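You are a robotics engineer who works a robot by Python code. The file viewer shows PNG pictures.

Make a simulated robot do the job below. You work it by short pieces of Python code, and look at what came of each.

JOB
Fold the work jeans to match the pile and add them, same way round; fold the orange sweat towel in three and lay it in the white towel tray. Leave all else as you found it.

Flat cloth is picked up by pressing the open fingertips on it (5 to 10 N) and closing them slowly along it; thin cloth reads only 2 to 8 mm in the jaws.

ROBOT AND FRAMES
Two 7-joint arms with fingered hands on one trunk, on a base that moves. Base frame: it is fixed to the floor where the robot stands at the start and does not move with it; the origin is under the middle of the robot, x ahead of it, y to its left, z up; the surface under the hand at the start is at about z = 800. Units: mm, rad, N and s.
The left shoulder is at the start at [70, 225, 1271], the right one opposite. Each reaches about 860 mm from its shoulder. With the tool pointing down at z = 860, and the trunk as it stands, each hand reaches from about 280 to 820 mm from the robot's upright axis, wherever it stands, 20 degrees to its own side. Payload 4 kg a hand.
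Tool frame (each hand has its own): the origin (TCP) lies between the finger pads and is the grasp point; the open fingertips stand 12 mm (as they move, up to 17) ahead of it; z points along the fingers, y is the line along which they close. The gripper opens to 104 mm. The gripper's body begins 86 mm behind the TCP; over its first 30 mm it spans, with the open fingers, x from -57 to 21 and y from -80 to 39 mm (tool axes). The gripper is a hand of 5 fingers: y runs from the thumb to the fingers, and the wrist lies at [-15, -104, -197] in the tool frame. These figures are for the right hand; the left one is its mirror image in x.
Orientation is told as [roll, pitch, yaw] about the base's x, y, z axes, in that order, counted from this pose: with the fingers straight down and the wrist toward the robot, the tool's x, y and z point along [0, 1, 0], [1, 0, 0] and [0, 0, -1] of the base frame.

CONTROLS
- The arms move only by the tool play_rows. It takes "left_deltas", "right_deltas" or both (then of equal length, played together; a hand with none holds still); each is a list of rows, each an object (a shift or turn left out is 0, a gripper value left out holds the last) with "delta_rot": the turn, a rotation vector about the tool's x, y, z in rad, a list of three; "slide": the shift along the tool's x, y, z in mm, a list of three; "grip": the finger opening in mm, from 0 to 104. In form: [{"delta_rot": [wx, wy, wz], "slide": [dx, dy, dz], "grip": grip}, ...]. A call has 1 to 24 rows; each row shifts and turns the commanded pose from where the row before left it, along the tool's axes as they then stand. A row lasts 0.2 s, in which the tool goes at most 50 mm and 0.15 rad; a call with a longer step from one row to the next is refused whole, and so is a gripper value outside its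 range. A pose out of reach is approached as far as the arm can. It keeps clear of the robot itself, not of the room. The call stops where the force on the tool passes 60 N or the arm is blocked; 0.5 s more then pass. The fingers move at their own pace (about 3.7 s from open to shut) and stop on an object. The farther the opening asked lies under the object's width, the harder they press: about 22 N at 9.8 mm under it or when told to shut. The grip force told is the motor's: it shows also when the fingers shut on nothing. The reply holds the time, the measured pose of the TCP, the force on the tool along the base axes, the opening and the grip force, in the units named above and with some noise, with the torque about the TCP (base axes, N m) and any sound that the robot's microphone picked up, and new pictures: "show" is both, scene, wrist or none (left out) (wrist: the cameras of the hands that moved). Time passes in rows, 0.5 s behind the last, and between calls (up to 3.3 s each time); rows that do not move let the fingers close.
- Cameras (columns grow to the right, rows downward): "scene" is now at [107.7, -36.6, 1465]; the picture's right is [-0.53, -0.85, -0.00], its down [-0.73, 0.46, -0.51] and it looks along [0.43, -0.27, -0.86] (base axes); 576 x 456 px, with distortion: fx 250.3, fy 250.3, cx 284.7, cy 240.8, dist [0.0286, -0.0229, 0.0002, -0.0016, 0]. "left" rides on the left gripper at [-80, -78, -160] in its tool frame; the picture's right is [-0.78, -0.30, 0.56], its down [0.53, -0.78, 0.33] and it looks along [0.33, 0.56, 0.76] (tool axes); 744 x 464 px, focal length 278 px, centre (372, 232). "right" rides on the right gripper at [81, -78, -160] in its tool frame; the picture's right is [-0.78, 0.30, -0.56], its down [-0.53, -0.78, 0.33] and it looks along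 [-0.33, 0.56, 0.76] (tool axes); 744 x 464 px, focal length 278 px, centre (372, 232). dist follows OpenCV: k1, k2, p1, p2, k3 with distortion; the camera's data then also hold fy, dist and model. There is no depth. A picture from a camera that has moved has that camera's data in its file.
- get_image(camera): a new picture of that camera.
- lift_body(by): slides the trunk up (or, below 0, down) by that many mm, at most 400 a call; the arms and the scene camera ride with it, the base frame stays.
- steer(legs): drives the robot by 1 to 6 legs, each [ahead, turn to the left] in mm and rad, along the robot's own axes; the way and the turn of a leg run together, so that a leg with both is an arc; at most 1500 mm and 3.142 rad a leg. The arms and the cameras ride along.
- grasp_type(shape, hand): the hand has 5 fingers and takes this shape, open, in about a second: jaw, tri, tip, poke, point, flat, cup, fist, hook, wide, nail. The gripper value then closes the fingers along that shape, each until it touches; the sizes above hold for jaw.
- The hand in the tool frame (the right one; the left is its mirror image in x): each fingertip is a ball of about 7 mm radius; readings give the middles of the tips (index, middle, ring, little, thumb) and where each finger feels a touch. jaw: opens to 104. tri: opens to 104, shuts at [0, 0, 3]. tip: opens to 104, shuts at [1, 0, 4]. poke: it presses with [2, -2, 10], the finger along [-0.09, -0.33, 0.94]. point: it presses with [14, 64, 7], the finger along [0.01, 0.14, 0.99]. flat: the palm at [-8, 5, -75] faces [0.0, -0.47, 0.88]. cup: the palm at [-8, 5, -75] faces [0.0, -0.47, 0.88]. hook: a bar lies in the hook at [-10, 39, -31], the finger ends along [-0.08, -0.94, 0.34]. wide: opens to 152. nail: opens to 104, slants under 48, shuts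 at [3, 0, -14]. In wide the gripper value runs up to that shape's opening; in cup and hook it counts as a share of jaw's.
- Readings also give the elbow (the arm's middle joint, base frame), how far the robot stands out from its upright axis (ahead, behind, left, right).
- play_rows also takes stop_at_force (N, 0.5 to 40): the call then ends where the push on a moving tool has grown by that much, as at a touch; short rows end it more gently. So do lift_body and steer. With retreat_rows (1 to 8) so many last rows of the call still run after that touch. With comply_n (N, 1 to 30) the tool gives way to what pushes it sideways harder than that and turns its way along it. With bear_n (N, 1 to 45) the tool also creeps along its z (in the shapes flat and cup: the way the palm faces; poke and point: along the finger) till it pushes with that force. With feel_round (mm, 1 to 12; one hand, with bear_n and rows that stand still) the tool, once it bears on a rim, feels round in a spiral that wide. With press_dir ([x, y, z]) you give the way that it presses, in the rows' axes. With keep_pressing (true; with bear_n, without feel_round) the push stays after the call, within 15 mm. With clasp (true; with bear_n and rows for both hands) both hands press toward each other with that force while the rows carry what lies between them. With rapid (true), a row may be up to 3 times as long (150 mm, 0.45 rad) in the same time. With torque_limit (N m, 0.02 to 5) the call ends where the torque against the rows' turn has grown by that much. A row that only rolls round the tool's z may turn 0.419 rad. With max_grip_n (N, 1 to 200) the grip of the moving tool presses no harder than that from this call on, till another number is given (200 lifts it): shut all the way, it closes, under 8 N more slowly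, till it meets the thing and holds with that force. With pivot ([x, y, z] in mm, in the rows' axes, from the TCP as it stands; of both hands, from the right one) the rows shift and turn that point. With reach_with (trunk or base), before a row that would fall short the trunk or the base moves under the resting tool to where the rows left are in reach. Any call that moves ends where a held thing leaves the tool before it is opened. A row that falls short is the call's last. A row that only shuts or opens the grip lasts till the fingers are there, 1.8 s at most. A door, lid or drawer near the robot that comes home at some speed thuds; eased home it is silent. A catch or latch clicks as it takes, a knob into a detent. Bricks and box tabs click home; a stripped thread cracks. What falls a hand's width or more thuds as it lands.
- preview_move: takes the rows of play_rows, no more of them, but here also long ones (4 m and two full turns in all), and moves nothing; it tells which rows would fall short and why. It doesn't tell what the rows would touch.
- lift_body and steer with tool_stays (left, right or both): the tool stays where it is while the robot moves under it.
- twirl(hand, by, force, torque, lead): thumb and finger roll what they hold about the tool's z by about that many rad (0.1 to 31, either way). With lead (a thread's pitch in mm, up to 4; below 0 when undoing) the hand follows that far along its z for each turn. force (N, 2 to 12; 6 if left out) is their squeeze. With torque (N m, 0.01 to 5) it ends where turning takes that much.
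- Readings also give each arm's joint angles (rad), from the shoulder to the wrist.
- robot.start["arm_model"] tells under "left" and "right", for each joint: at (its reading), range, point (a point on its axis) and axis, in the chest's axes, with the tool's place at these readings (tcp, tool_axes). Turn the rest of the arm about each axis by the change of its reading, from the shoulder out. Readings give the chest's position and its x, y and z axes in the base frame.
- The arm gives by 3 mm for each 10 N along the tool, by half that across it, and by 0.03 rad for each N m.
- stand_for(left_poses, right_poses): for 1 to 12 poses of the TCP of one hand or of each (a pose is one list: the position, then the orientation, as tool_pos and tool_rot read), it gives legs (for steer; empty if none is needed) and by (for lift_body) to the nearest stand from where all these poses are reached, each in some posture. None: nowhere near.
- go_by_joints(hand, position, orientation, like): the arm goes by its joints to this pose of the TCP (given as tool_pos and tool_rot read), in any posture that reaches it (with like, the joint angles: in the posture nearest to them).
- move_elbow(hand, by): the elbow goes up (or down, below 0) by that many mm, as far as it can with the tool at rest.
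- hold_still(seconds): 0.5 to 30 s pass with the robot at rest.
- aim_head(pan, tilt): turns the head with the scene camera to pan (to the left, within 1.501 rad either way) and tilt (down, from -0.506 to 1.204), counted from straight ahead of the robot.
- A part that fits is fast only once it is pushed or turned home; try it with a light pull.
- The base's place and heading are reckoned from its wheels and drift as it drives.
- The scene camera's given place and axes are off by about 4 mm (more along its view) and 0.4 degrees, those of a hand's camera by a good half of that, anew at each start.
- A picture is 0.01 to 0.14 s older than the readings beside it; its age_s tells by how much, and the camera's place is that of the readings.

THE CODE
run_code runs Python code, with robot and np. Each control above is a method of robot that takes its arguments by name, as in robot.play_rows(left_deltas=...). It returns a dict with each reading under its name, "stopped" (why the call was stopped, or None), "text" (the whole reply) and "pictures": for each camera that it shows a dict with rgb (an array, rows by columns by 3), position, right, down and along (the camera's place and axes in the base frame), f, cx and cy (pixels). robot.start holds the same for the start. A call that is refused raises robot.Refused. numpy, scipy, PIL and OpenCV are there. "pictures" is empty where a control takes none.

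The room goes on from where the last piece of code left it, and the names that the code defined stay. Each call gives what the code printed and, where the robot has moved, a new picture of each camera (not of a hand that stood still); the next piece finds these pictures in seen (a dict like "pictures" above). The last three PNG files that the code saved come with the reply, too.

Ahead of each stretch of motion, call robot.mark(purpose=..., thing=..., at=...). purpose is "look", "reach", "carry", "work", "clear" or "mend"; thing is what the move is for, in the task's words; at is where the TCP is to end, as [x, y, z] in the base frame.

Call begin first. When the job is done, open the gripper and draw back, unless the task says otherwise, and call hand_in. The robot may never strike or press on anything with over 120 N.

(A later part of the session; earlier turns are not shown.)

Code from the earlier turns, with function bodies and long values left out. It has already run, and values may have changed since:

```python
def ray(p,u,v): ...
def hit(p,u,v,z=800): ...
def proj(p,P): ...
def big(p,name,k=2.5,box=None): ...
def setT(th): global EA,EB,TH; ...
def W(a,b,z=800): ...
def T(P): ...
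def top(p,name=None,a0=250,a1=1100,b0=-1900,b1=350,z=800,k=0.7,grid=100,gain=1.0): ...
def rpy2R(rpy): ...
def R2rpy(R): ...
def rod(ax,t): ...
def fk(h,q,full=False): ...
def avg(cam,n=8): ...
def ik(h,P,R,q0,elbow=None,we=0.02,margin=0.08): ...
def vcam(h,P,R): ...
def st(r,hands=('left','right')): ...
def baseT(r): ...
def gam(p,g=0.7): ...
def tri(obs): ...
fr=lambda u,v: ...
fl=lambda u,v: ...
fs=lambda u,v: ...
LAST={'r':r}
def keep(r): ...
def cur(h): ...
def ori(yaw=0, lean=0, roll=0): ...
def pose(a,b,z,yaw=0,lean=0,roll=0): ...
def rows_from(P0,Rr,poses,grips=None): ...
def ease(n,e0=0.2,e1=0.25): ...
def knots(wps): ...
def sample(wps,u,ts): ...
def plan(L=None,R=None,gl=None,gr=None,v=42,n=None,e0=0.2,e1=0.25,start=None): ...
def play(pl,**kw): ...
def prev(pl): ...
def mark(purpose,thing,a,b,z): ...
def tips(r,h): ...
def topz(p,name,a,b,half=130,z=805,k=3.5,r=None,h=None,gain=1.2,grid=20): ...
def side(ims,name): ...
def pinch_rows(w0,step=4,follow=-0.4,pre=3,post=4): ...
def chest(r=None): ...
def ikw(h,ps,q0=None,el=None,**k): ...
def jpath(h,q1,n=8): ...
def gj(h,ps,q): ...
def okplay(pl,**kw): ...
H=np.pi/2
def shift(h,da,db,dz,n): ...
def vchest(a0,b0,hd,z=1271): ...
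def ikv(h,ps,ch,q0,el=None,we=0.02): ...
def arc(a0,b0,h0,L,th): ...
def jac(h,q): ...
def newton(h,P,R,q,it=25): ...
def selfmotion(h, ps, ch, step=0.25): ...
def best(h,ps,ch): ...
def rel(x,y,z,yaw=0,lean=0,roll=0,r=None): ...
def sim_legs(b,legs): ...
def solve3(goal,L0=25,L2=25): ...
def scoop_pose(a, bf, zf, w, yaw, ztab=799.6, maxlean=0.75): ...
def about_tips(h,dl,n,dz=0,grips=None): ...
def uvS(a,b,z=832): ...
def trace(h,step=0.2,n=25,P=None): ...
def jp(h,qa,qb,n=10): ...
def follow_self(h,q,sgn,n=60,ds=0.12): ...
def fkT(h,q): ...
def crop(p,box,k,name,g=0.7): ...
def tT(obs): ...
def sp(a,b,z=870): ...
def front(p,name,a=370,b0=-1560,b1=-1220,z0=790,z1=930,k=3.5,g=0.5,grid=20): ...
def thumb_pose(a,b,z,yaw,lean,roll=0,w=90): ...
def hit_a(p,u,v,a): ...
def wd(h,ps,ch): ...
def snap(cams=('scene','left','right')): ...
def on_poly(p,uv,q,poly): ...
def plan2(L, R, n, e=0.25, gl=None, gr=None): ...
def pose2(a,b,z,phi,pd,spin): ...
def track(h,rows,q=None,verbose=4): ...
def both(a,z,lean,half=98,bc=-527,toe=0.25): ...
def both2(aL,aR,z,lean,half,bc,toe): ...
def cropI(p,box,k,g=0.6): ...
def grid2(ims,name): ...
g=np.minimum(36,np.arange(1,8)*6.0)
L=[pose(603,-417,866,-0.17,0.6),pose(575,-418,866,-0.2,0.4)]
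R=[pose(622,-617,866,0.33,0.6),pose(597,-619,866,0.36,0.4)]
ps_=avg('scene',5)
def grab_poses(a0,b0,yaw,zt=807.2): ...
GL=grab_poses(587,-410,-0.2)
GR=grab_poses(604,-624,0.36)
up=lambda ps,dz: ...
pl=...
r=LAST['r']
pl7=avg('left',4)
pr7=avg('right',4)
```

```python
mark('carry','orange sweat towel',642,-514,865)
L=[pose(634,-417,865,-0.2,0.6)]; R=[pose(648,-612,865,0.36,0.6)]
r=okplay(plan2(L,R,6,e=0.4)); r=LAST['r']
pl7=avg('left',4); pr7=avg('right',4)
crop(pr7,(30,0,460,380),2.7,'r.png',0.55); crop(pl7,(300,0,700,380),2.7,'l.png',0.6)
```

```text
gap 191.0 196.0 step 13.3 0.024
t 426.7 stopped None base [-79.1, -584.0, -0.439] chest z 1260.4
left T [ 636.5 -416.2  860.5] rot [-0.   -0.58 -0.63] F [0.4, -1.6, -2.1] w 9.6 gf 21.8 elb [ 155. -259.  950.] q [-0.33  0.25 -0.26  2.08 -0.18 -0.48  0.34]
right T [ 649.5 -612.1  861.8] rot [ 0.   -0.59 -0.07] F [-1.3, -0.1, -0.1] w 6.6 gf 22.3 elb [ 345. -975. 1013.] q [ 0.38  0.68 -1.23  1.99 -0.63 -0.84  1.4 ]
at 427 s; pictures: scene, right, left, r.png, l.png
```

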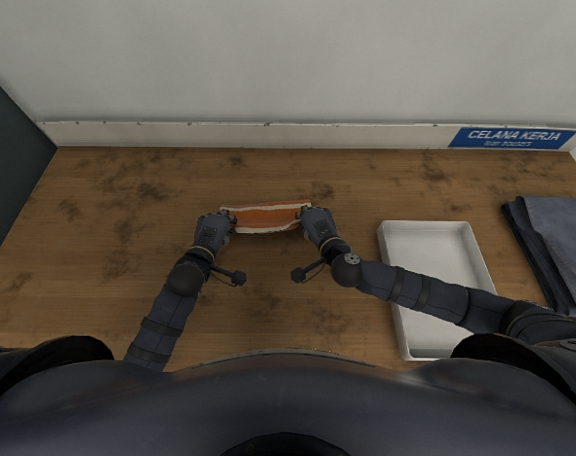

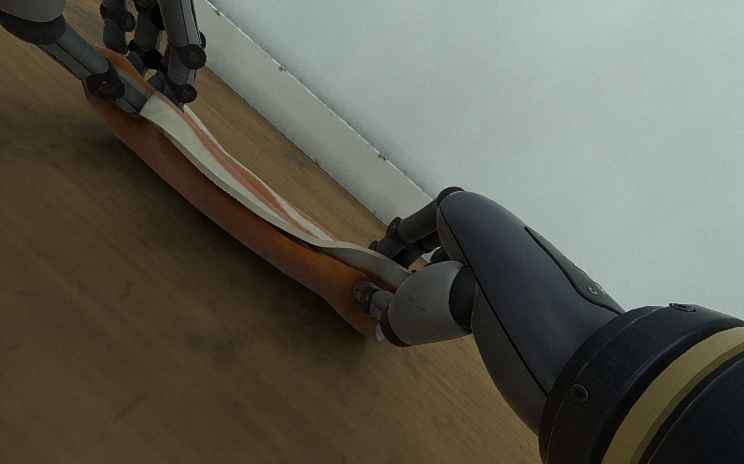

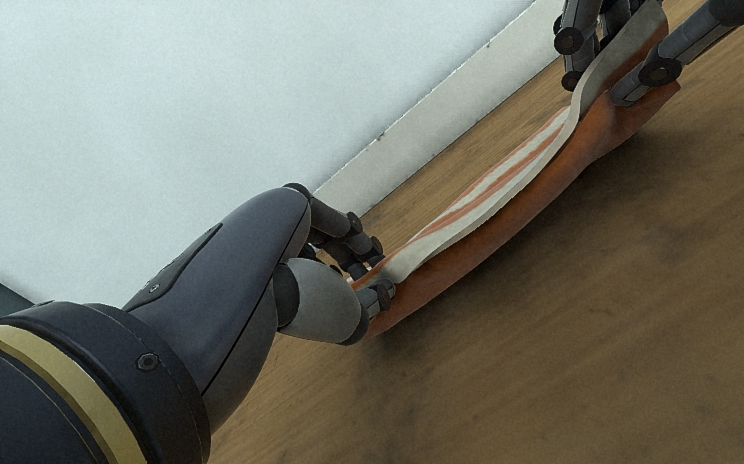

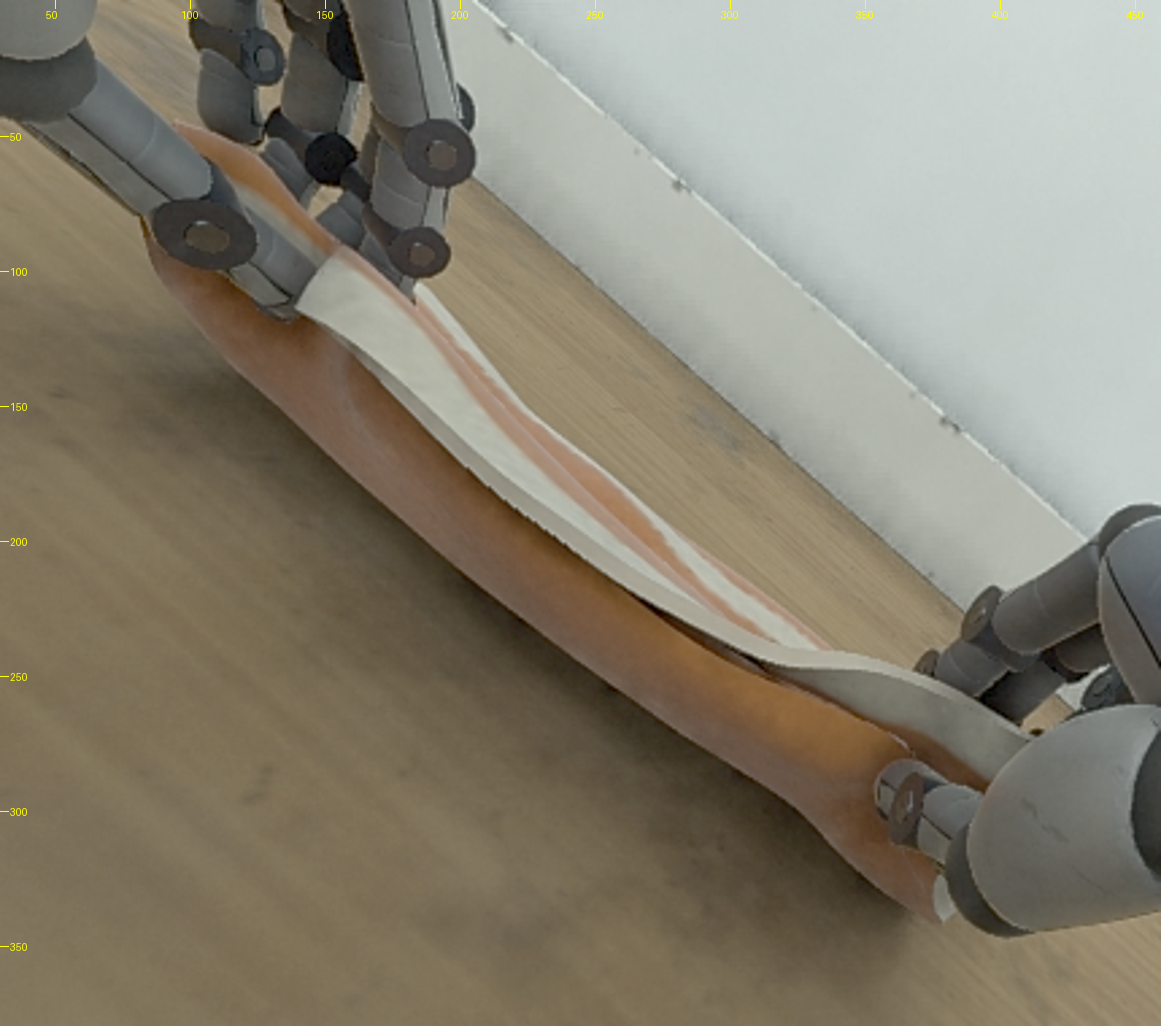

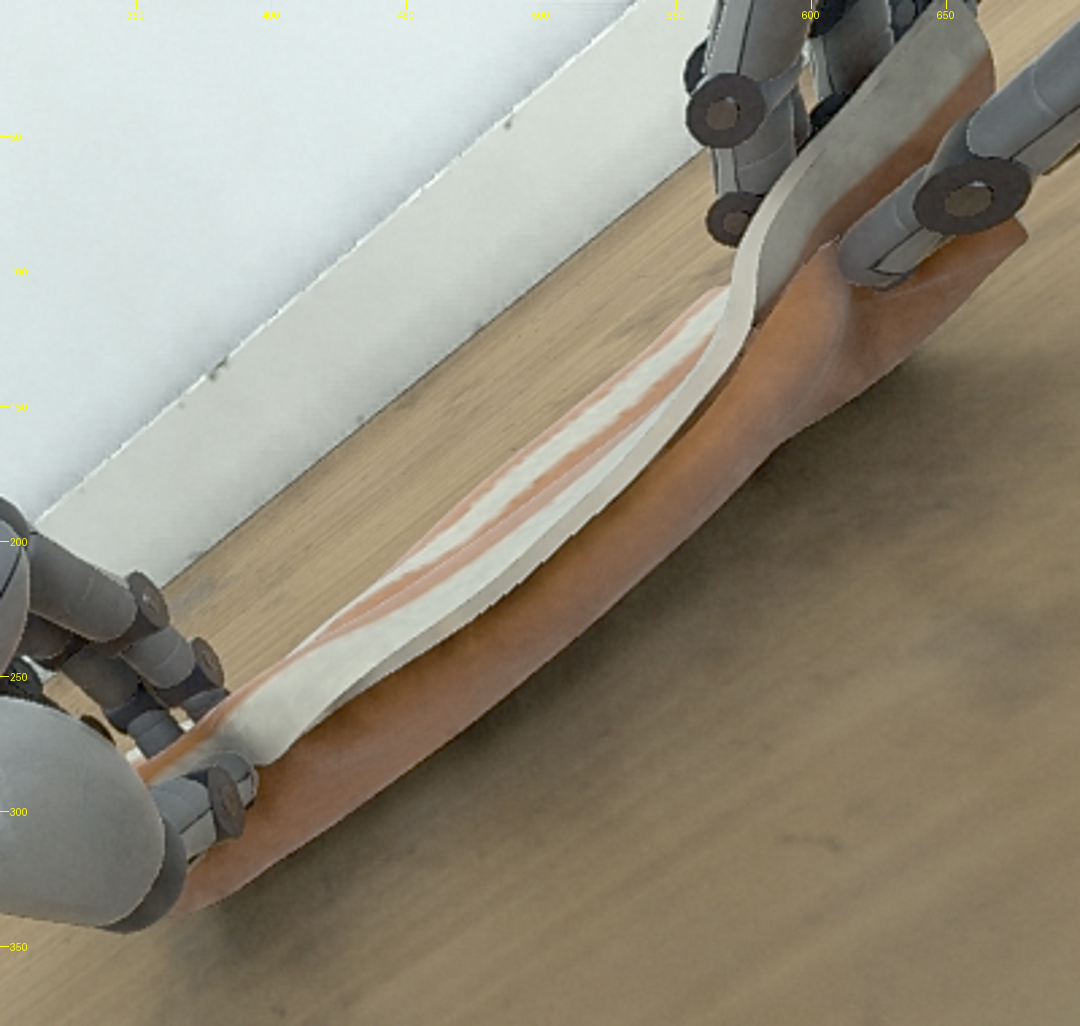

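```python
ps_=avg('scene',3)
for uv in [(379,222),(468,222),(404,360)]: print(T(hit(ps_,*uv,z=845)).round(0))
mark('carry','orange sweat towel',505,-1000,1015)
th=-0.9
def relT(a,b,z,yaw,lean):   # pose now, that will be this table pose after the turn
    a0,b0,h0=baseT(LAST['r']); d=np.array([a-a0,b-b0]); h1=h0+th
    x=d@[np.cos(h1),np.sin(h1)]; y=d@[-np.sin(h1),np.cos(h1)]
    return rel(x,y,z,yaw-h1,lean)
L=[pose(690,-420,950,-0.35,0.55),relT(603,-1000,1015,-H-0.25,0.5)]
R=[pose(672,-614,950,0.2,0.55),relT(408,-1000,1015,-H+0.25,0.5)]
pl=plan2(L,R,14,e=0.3); r=okplay(pl)
r=keep(robot.steer(legs=[[0,th]])); st(r); print(baseT(r))
ps_=avg('scene',5); pl7=avg('left',4); pr7=avg('right',4)
top(ps_,'t.png',a0=280,a1=760,b0=-1200,b1=-760,z=845,k=2,grid=50,gain=1.1)
```

```text
[ 670. -830.  845.]
[  669. -1082.   845.]
[ 315. -819.  845.]
gap 190.0 197.0 step 26.0 0.095
t 430.0 stopped None base [-79.1, -584.0, -0.439] chest z 1260.5
left T [ 781.7 -498.2 1015.9] rot [ 0.01 -0.5  -1.35] F [-0.2, 0.1, -0.1] w 5.0 gf 22.7 elb [ 437. -165. 1055.] q [ 0.71  0.58 -0.69  1.69  1.2  -0.77 -0.33]
right T [ 661.5 -650.5 1014.9] rot [-0.   -0.5  -0.86] F [-1.6, 0.1, -0.2] w 4.0 gf 21.9 elb [ 405. -843.  981.] q [ 0.5   0.23 -1.    2.16 -0.63 -1.93  1.07]
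t 432.9 stopped None base [-80.6, -578.1, -1.33] chest z 1260.5
left T [ 599.3 -997.3 1015.1] rot [ 0.01 -0.51 -2.25] F [0.5, -0.2, 0.3] w 4.3 gf 21.8 elb [ 644. -521. 1055.] q [ 0.7   0.58 -0.69  1.69  1.19 -0.77 -0.33]
right T [ 405.4 -999.  1014.6] rot [-0.   -0.5  -1.76] F [-0.2, -0.9, 0.2] w 3.0 gf 22.0 elb [  95. -919.  980.] q [ 0.5   0.23 -1.    2.16 -0.63 -1.93  1.07]
(np.float64(169.4068328182872), np.float64(-558.5671803771476), -0.897)
at 433 s; pictures: scene, right, left, t.png
```

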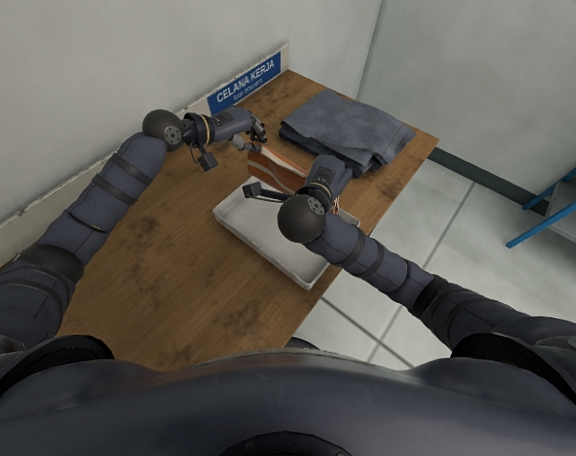

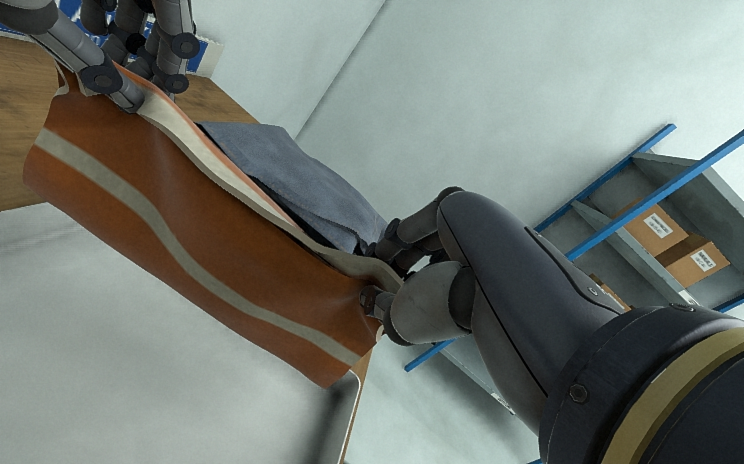

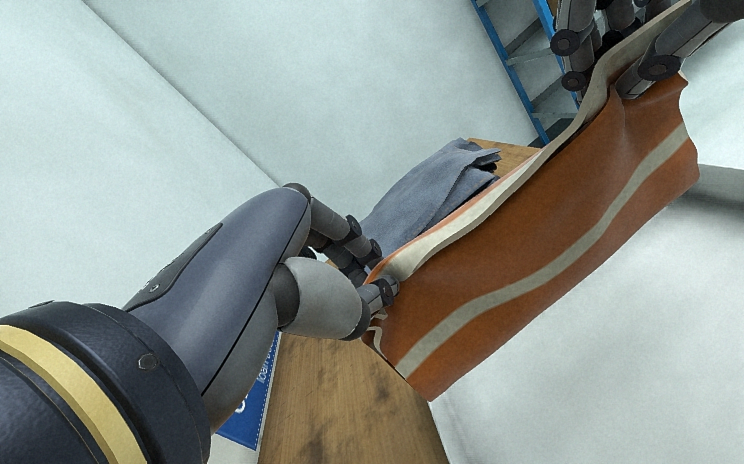

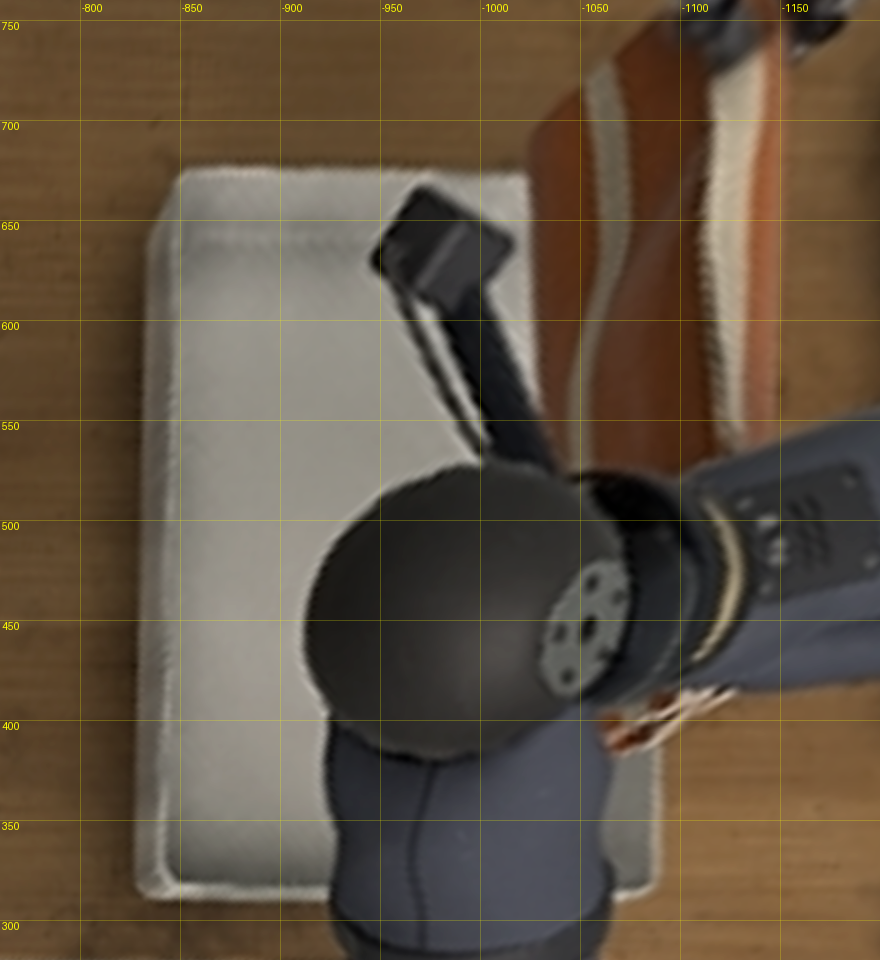

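```python
for p,uvs in ((pr7,[(359,381),(343,460),(2,212),(45,202)]),(pl7,[(431,404),(451,461),(700,165),(742,169)])):
    print([T(hit(p,*uv,z=845)).round(0) for uv in uvs])
print('bottom far',tT([(pr7,24,178),(pl7,428,401)]),'bottom near',tT([(pr7,328,389),(pl7,698,178)]))
print('stripe far',tT([(pr7,40,136),(pl7,402,370)]),'stripe near',tT([(pr7,357,360),(pl7,685,131)]))
```

```text
[array([  299., -1082.,   845.]), array([ 294., -996.,  845.]), array([ 660., -998.,  845.]), array([  661., -1026.,   845.])]
[array([  660., -1022.,   845.]), array([ 662., -970.,  845.]), array([  301., -1056.,   845.]), array([  299., -1026.,   845.])]
bottom far (array([ 640., -990.,  901.]), [4.0, 3.1]) bottom near (array([  351., -1016.,   885.]), [1.0, 1.3])
stripe far (array([ 634., -991.,  945.]), [1.9, 1.5]) stripe near (array([  358., -1012.,   939.]), [1.9, 2.4])
at 433 s; pictures: none, as the robot has not moved
```

```python
def tr2(b,z,lean,toe=0.25,ac=485.5,half=97.5): return pose(ac+half,b,z,-H-toe,lean),pose(ac-half,b,z,-H+toe,lean)
mark('carry','orange sweat towel',485,-914,832)
wp=[tr2(-1027,975,0.5),tr2(-1032,938,0.5),tr2(-992,922,0.5),tr2(-946,888,0.42),tr2(-915,834,0.28)]
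pl=plan2([w[0] for w in wp],[w[1] for w in wp],20,e=0.2)
r=okplay(pl); r=LAST['r']
ps_=avg('scene',5); pl7=avg('left',4); pr7=avg('right',4)
top(ps_,'t.png',a0=280,a1=760,b0=-1200,b1=-760,z=818,k=2,grid=50,gain=1.1)
```

```text
gap 194.0 195.0 step 19.2 0.035
t 437.7 stopped None base [-80.6, -578.1, -1.33] chest z 1260.3
left T [ 582.5 -914.9  834.2] rot [-0.   -0.28 -2.25] F [-0.9, 0.3, 0.6] w 4.0 gf 22.2 elb [ 616. -459. 1020.] q [ 0.44  0.64 -0.79  1.64  1.11 -0.65 -0.45]
right T [ 388.5 -915.3  834.6] rot [-0.   -0.28 -1.75] F [0.0, 0.0, 2.6] w 2.6 gf 21.8 elb [  35. -822.  937.] q [ 0.13  0.19 -1.04  1.93 -0.72 -1.67  1.33]
at 438 s; pictures: scene, right, left, t.png
```

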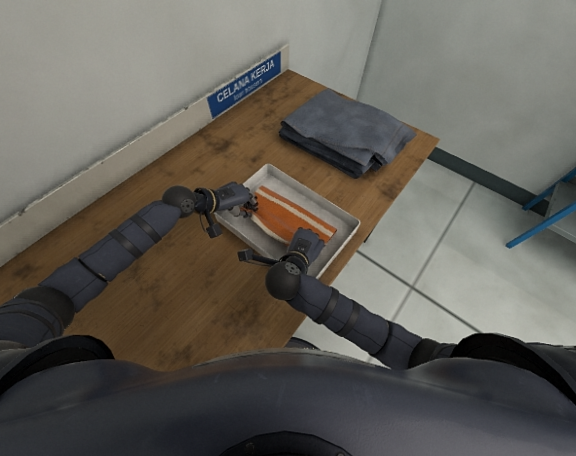

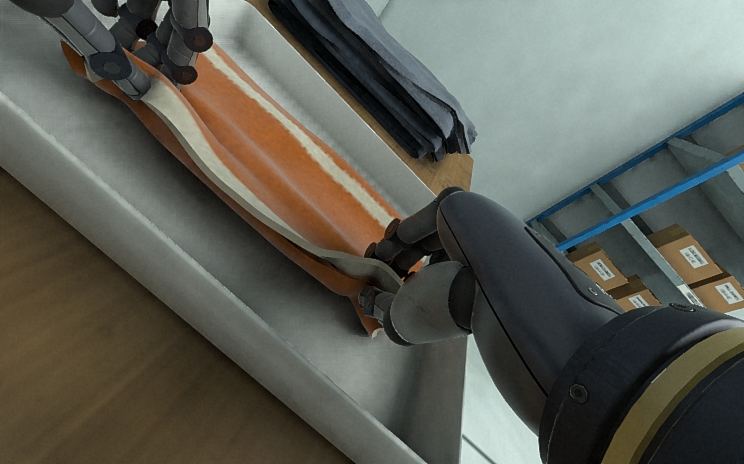

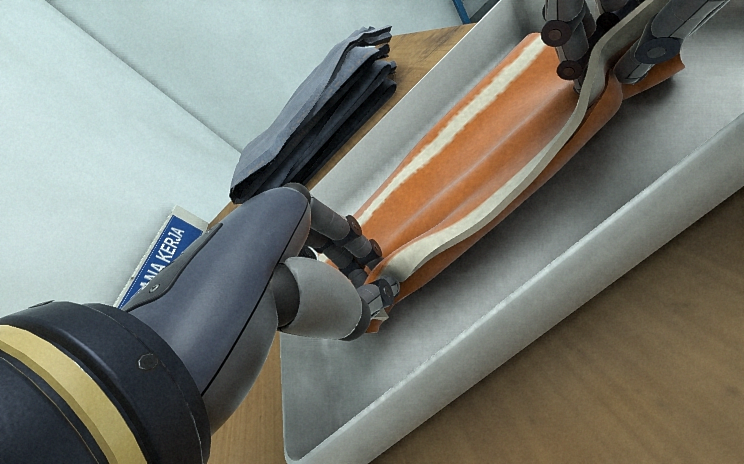

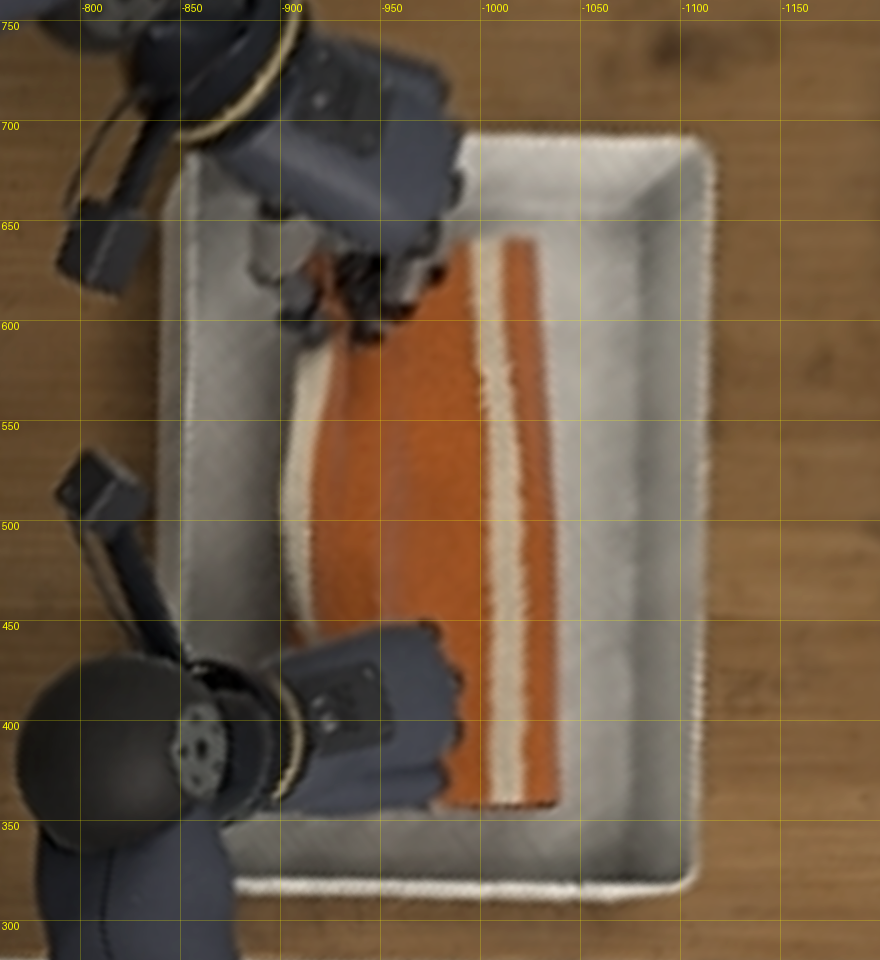

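```python
mark('clear','orange sweat towel',485,-893,900)
w=tr2(-910,833,0.12)
g=np.minimum(36,4+np.arange(1,8)*5.5)
r=okplay(plan2([w[0]],[w[1]],7,e=0.3,gl=g,gr=g))
wp=[tr2(-899,842,0.05,0.27),tr2(-892,870,0.05,0.27),tr2(-885,915,0.1,0.27,half=102)]
r=okplay(plan2([w[0] for w in wp],[w[1] for w in wp],10,e=0.4,gl=40,gr=40)); r=LAST['r']
ps_=avg('scene',5); pl7=avg('left',4); pr7=avg('right',4)
top(ps_,'t.png',a0=280,a1=760,b0=-1200,b1=-760,z=818,k=2,grid=50,gain=1.1)
```

```text
gap 194.0 195.0 step 1.1 0.032
t 439.8 stopped None base [-80.6, -578.1, -1.33] chest z 1260.2
left T [ 583.8 -910.5  832.9] rot [ 0.   -0.12 -2.25] F [0.5, -0.8, -1.5] w 35.6 gf 0.1 elb [ 622. -480. 1025.] q [ 0.52  0.61 -0.83  1.64  0.99 -0.85 -0.3 ]
right T [ 387.4 -910.3  832.6] rot [-0.   -0.12 -1.75] F [-2.0, 1.0, 0.9] w 33.7 gf 0.1 elb [  42. -820.  937.] q [ 0.13  0.17 -0.94  1.96 -0.55 -1.71  1.24]
gap 195.0 204.0 step 16.5 0.033
t 442.9 stopped None base [-80.6, -578.1, -1.33] chest z 1260.8
left T [ 586.7 -884.9  914.3] rot [ 0.01 -0.09 -2.28] F [-0.4, -0.4, -1.9] w 38.9 gf 0.0 elb [ 649. -465. 1055.] q [ 0.59  0.72 -0.77  1.85  1.05 -1.03 -0.19]
right T [ 382.9 -885.   913.8] rot [ 0.   -0.1  -1.74] F [-0.3, -0.1, 0.7] w 38.3 gf 0.0 elb [  75. -823.  940.] q [ 0.2   0.09 -0.98  2.15 -0.56 -1.97  1.11]
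at 443 s; pictures: scene, right, left, t.png
```

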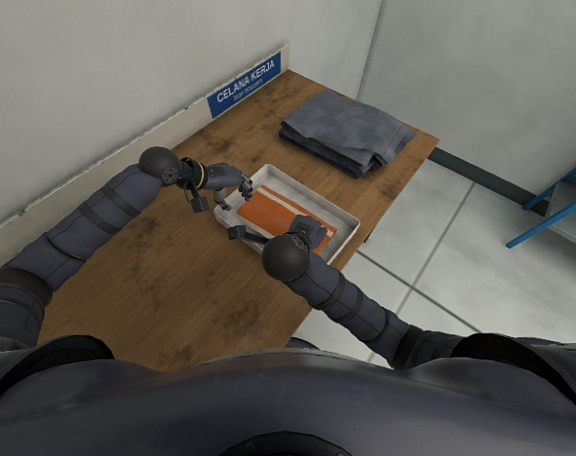

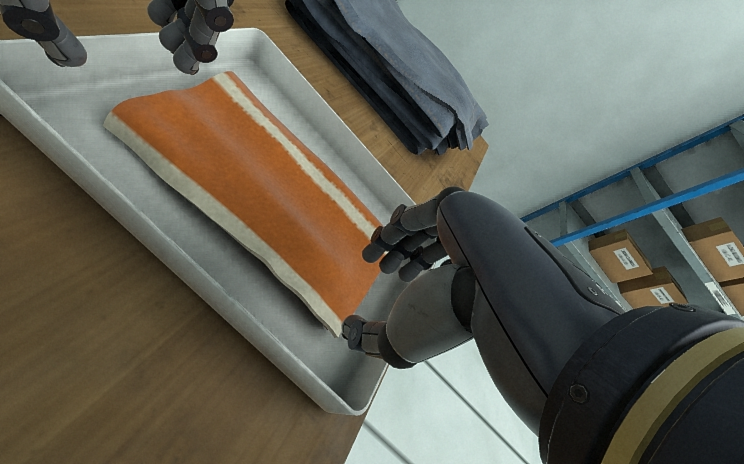

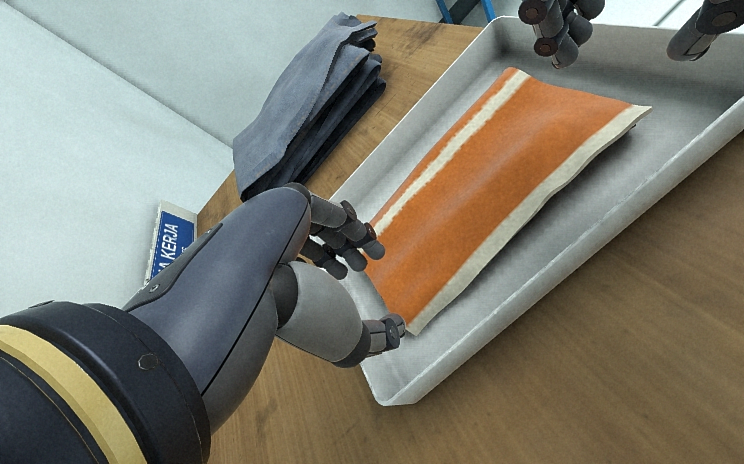

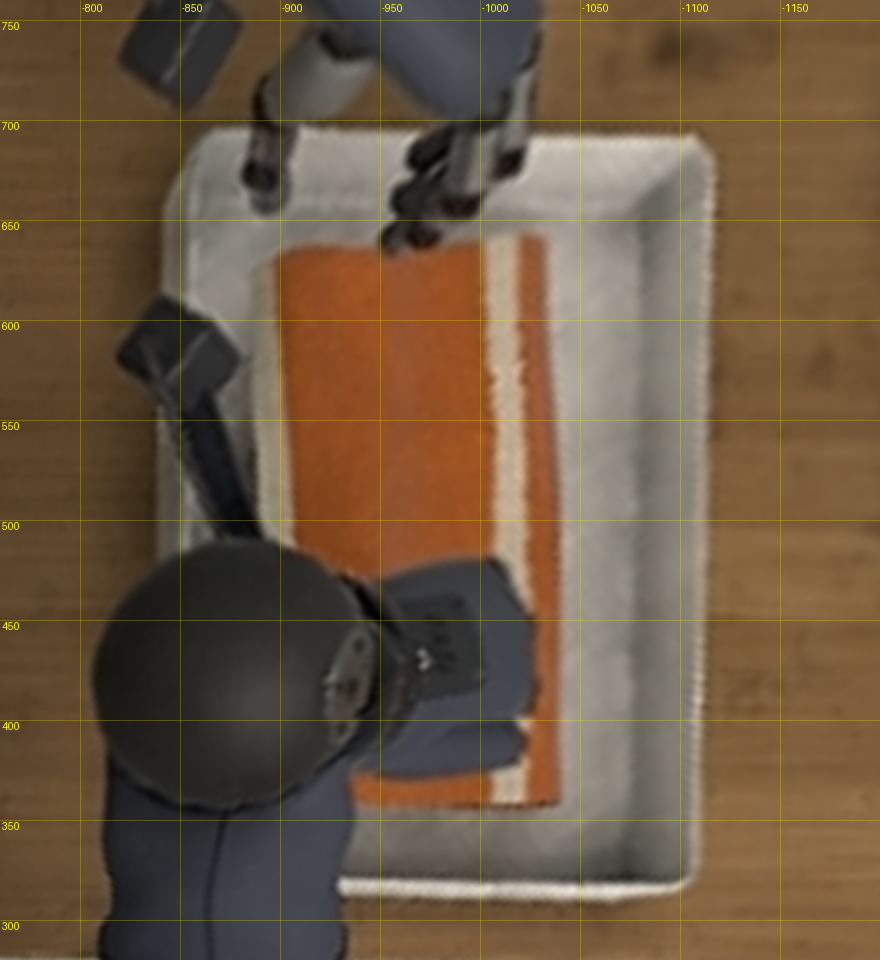

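```python
print('far crease',tT([(pr7,228,72),(pl7,370,226)]))
print('near-left corner',tT([(pr7,105,124),(pl7,414,335)]),'near-right',tT([(pr7,340,333),(pl7,651,108)]))
crop(pr7,(80,50,400,350),3.4,'r.png',0.7); crop(pl7,(350,50,680,350),3.4,'l.png',0.8)
mark('clear','orange sweat towel',*T(rel(440,0,1020,0,0)[0]))
L=[pose(610,-800,975,-1.5,0.2),rel(440,290,1020,-0.1,0.3)]
R=[pose(330,-920,980,-1.1,0.25),rel(440,-270,1020,0.1,0.3)]
r=okplay(plan2(L,R,14,e=0.3,gl=90,gr=90)); r=LAST['r']
ps_=avg('scene',8)
top(ps_,'t.png',a0=270,a1=850,b0=-1600,b1=-780,z=830,k=1.5,grid=50,gain=1.25)
```

```text
far crease (array([ 570., -950.,  894.]), [1.1, 1.0])
near-left corner (array([ 626., -895.,  794.]), [2.0, 1.6]) near-right (array([ 346., -888.,  819.]), [3.0, 3.7])
gap 208.0 560.0 step 30.3 0.095
Traceback (most recent call last):
  File "code168", line 8, in <module>
    r=okplay(plan2(L,R,14,e=0.3,gl=90,gr=90)); r=LAST['r']
  File "code26", line 14, in okplay
    if 'every row is in reach' not in t: raise RuntimeError(t)
                                         ^^^^^^^^^^^^^^^^^^^^^
RuntimeError: right hand would fall short: row 7, 8, 9, 10, 11, 12, 13, 14 (row 7: joint 4 at its end (1 is at the shoulder); short by 24.0 mm and 0.052 rad; another posture of the arm reaches the last pose; with reach_with the robot looks for a place from which the rows are in reach)
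left fingertips at the last pose, as now bent (base frame): [[304.0, -965.0, 1023.0], [321.0, -962.0, 1023.0], [338.0, -960.0, 1027.0], [351.0, -955.0, 1039.0], [304.0, -911.0, 1008.0]]
right fingertips at the last pose, as now bent (base frame): [[-223.0, -1093.0, 1025.0], [-239.0, -1098.0, 1025.0], [-254.0, -1104.0, 1028.0], [-271.0, -1106.0, 1041.0], [-246.0, -1046.0, 1010.0]]
at 443 s; pictures: scene, r.png, l.png
```

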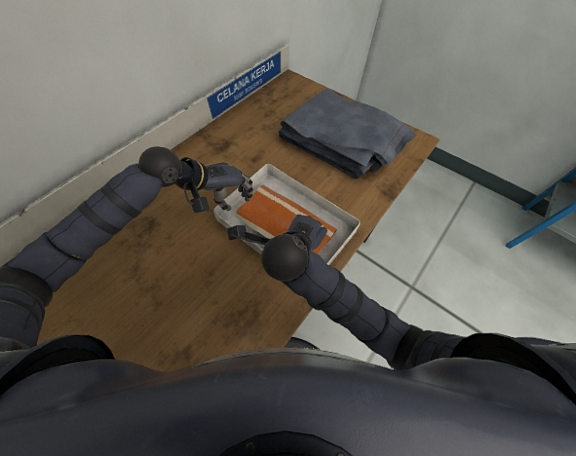

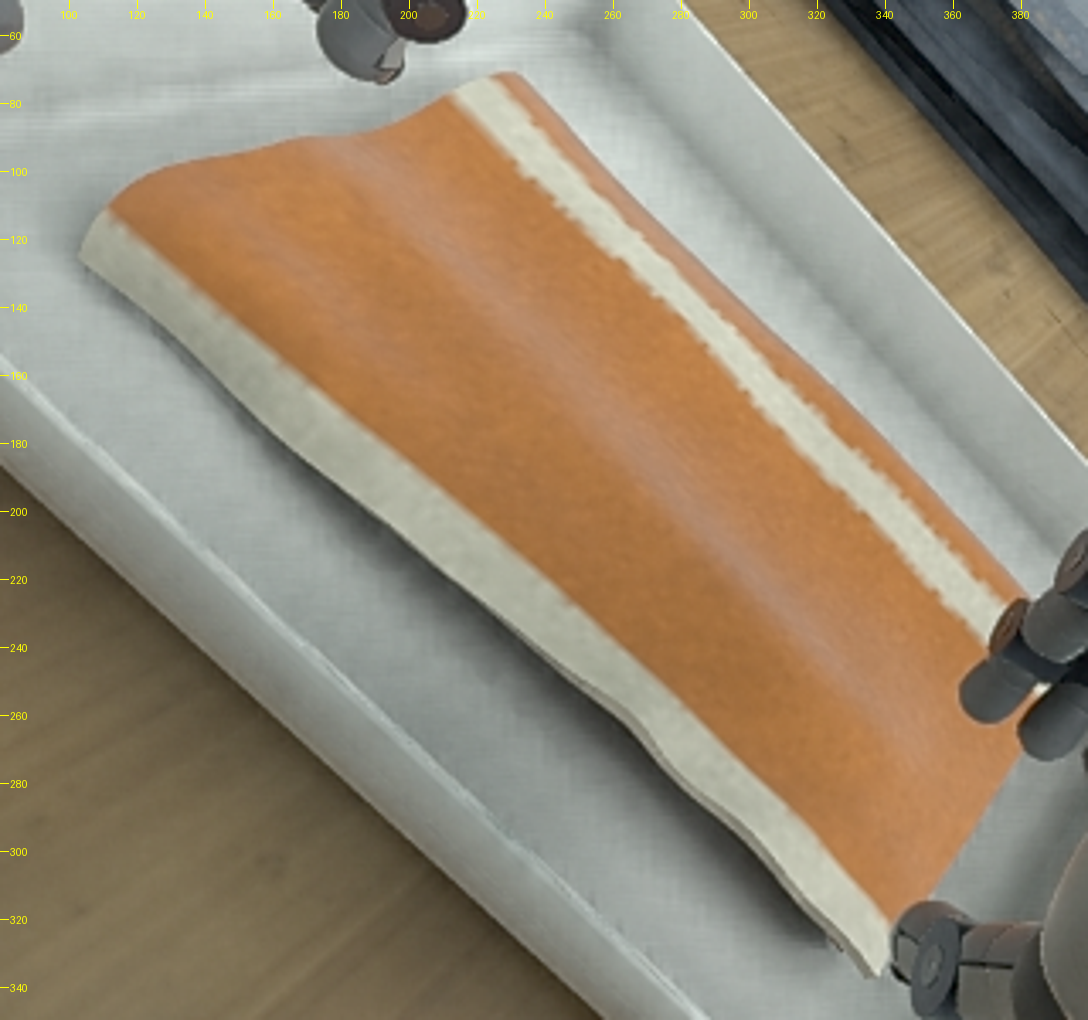

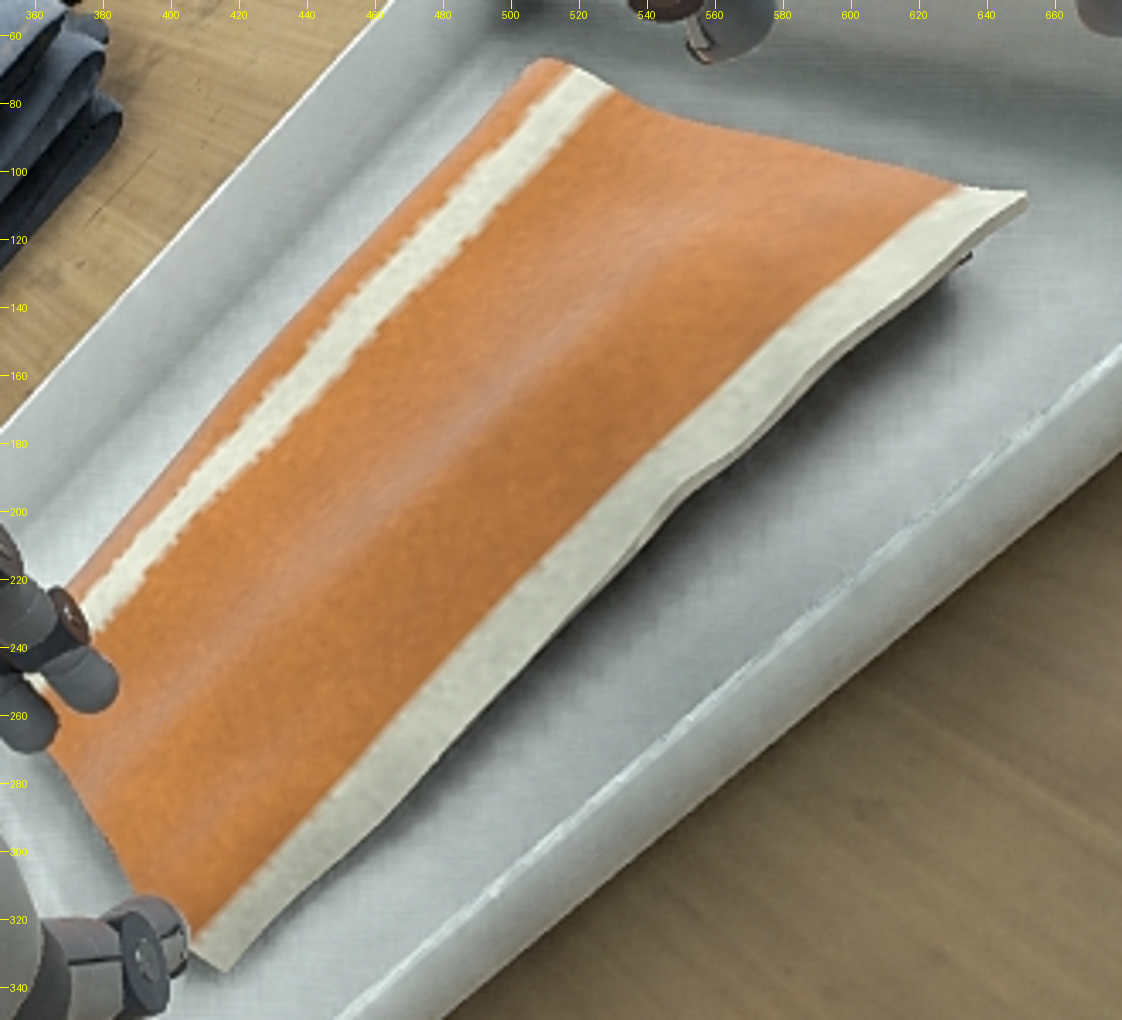

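```python
L=[pose(610,-800,960,-1.5,0.2),rel(480,310,990,-0.1,0.3)]
R=[pose(335,-985,955,-1.1,0.2),rel(530,-280,980,0.1,0.25)]
mark('clear','orange sweat towel',*T(R[-1][0]))
r=okplay(plan2(L,R,14,e=0.3,gl=90,gr=90)); r=LAST['r']
ps_=avg('scene',8)
top(ps_,'t.png',a0=270,a1=850,b0=-1600,b1=-780,z=830,k=1.5,grid=50,gain=1.25)
crop(ps_,(200,60,450,300),4.5,'s.png',0.7)
```

```text
gap 207.0 592.0 step 28.5 0.087
t 446.2 stopped None base [-80.6, -578.1, -1.33] chest z 1260.7
left T [ 712.1 -740.3  989.2] rot [-0.01 -0.3  -1.43] F [-0.4, -0.3, -1.2] w 90.8 gf 0.1 elb [ 631. -289. 1128.] q [-0.11  1.17 -0.12  2.29  0.5  -0.91  0.79]
right T [  280.9 -1147.9   980.8] rot [ 0.   -0.25 -1.23] F [-0.8, 1.6, 2.2] w 91.4 gf 0.0 elb [-119. -961. 1056.] q [ 0.22  0.88 -0.29  2.14  0.5  -1.13  0.58]
at 446 s; pictures: scene, right, left, t.png, s.png
```

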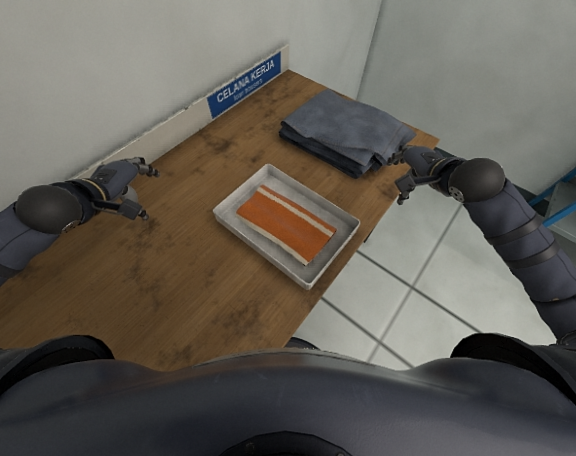

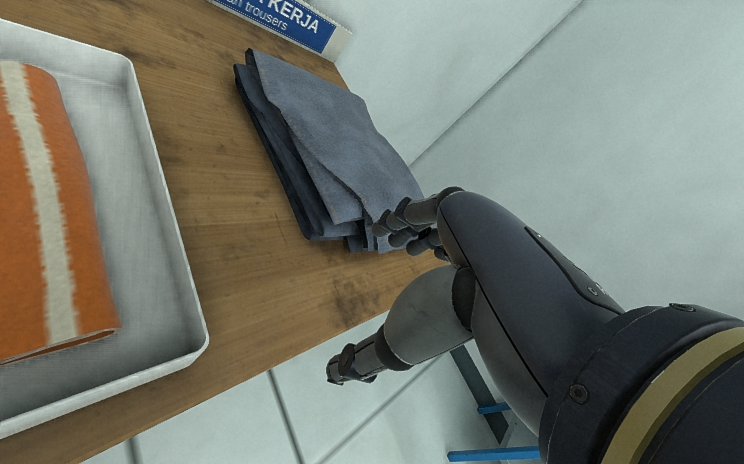

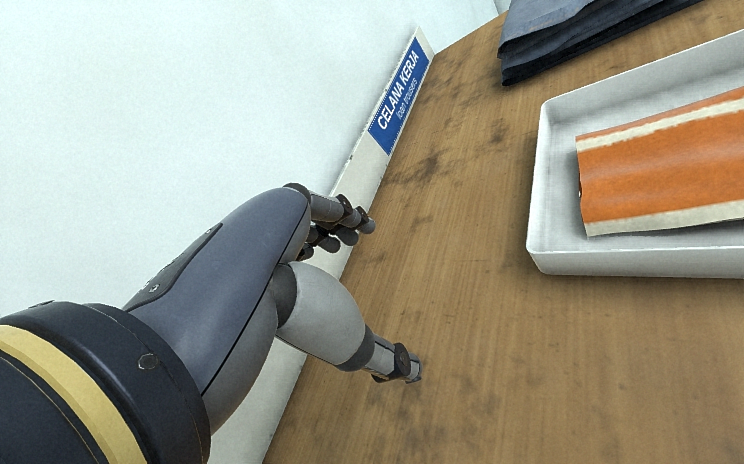

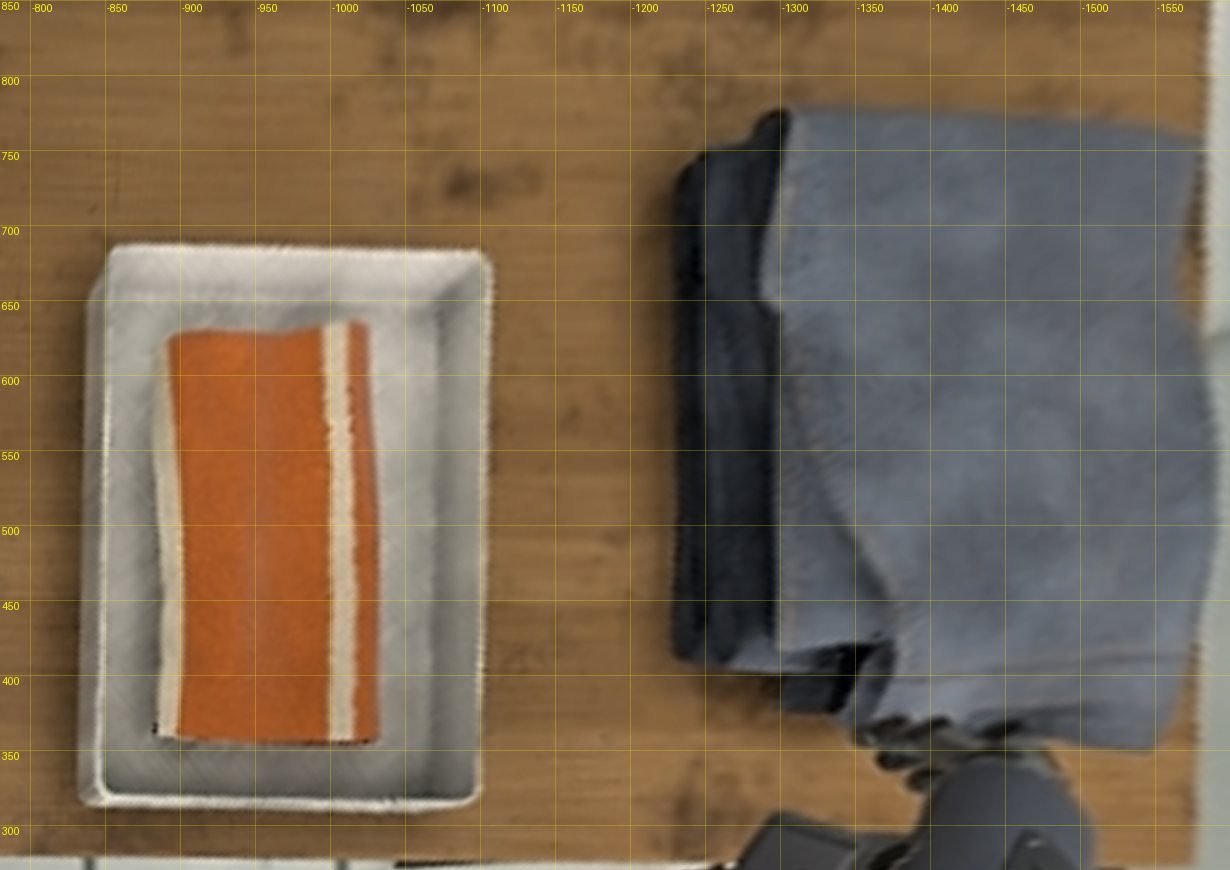

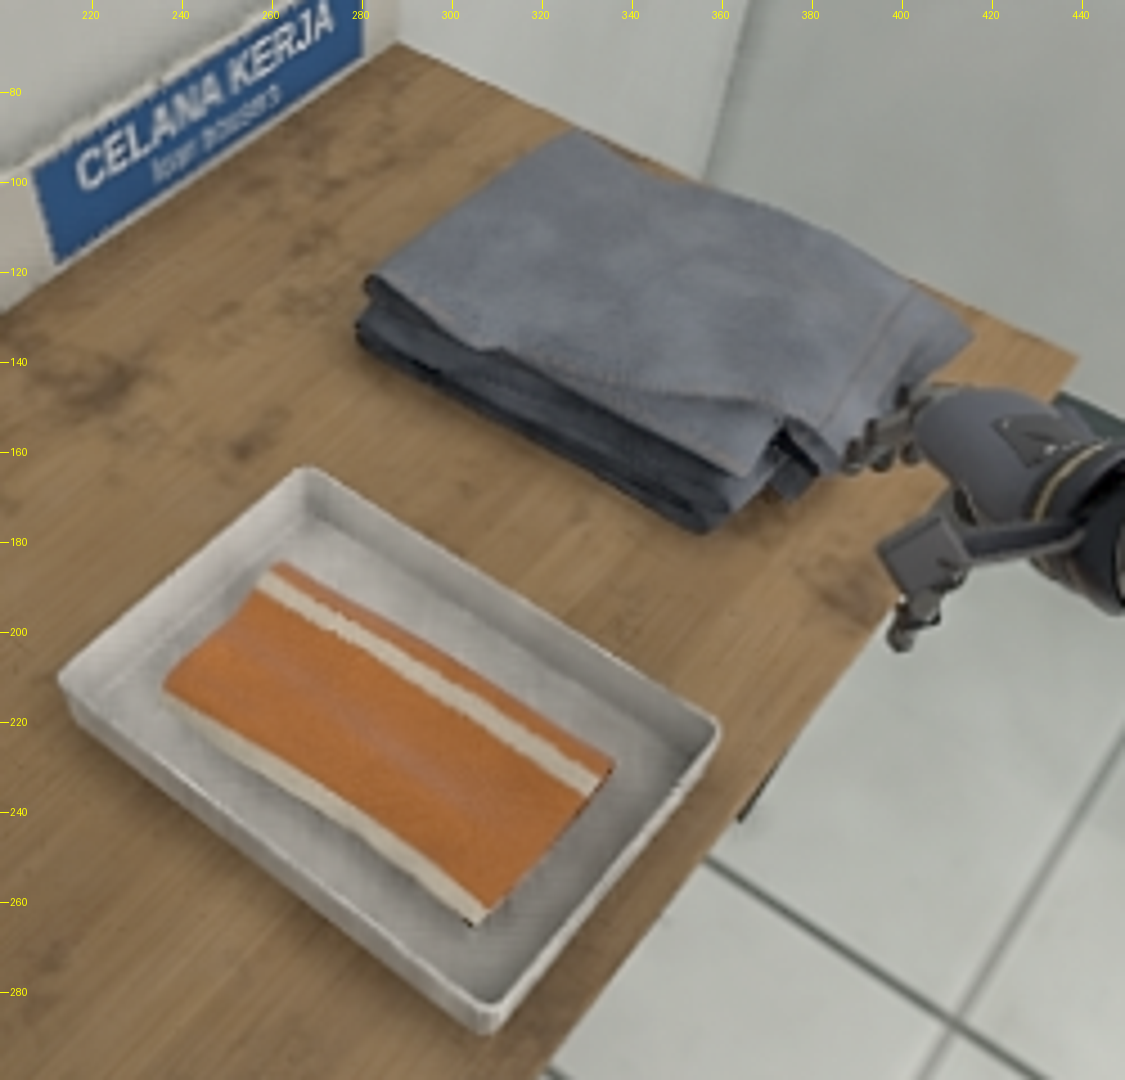

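```python
pl7=avg('left',8); pr7=avg('right',8)
grid2([cropI(pr7,(0,290,150,390),4,0.7),cropI(pl7,(540,110,690,250),3,0.9),cropI(pr7,(220,40,440,270),2.7,0.55),cropI(pl7,(480,0,720,110),2.5,0.6)],'g.png')
print(LAST['r']['left_width'],LAST['r']['right_width'])
```

```text
90.8 91.4
at 446 s; pictures: g.png
```

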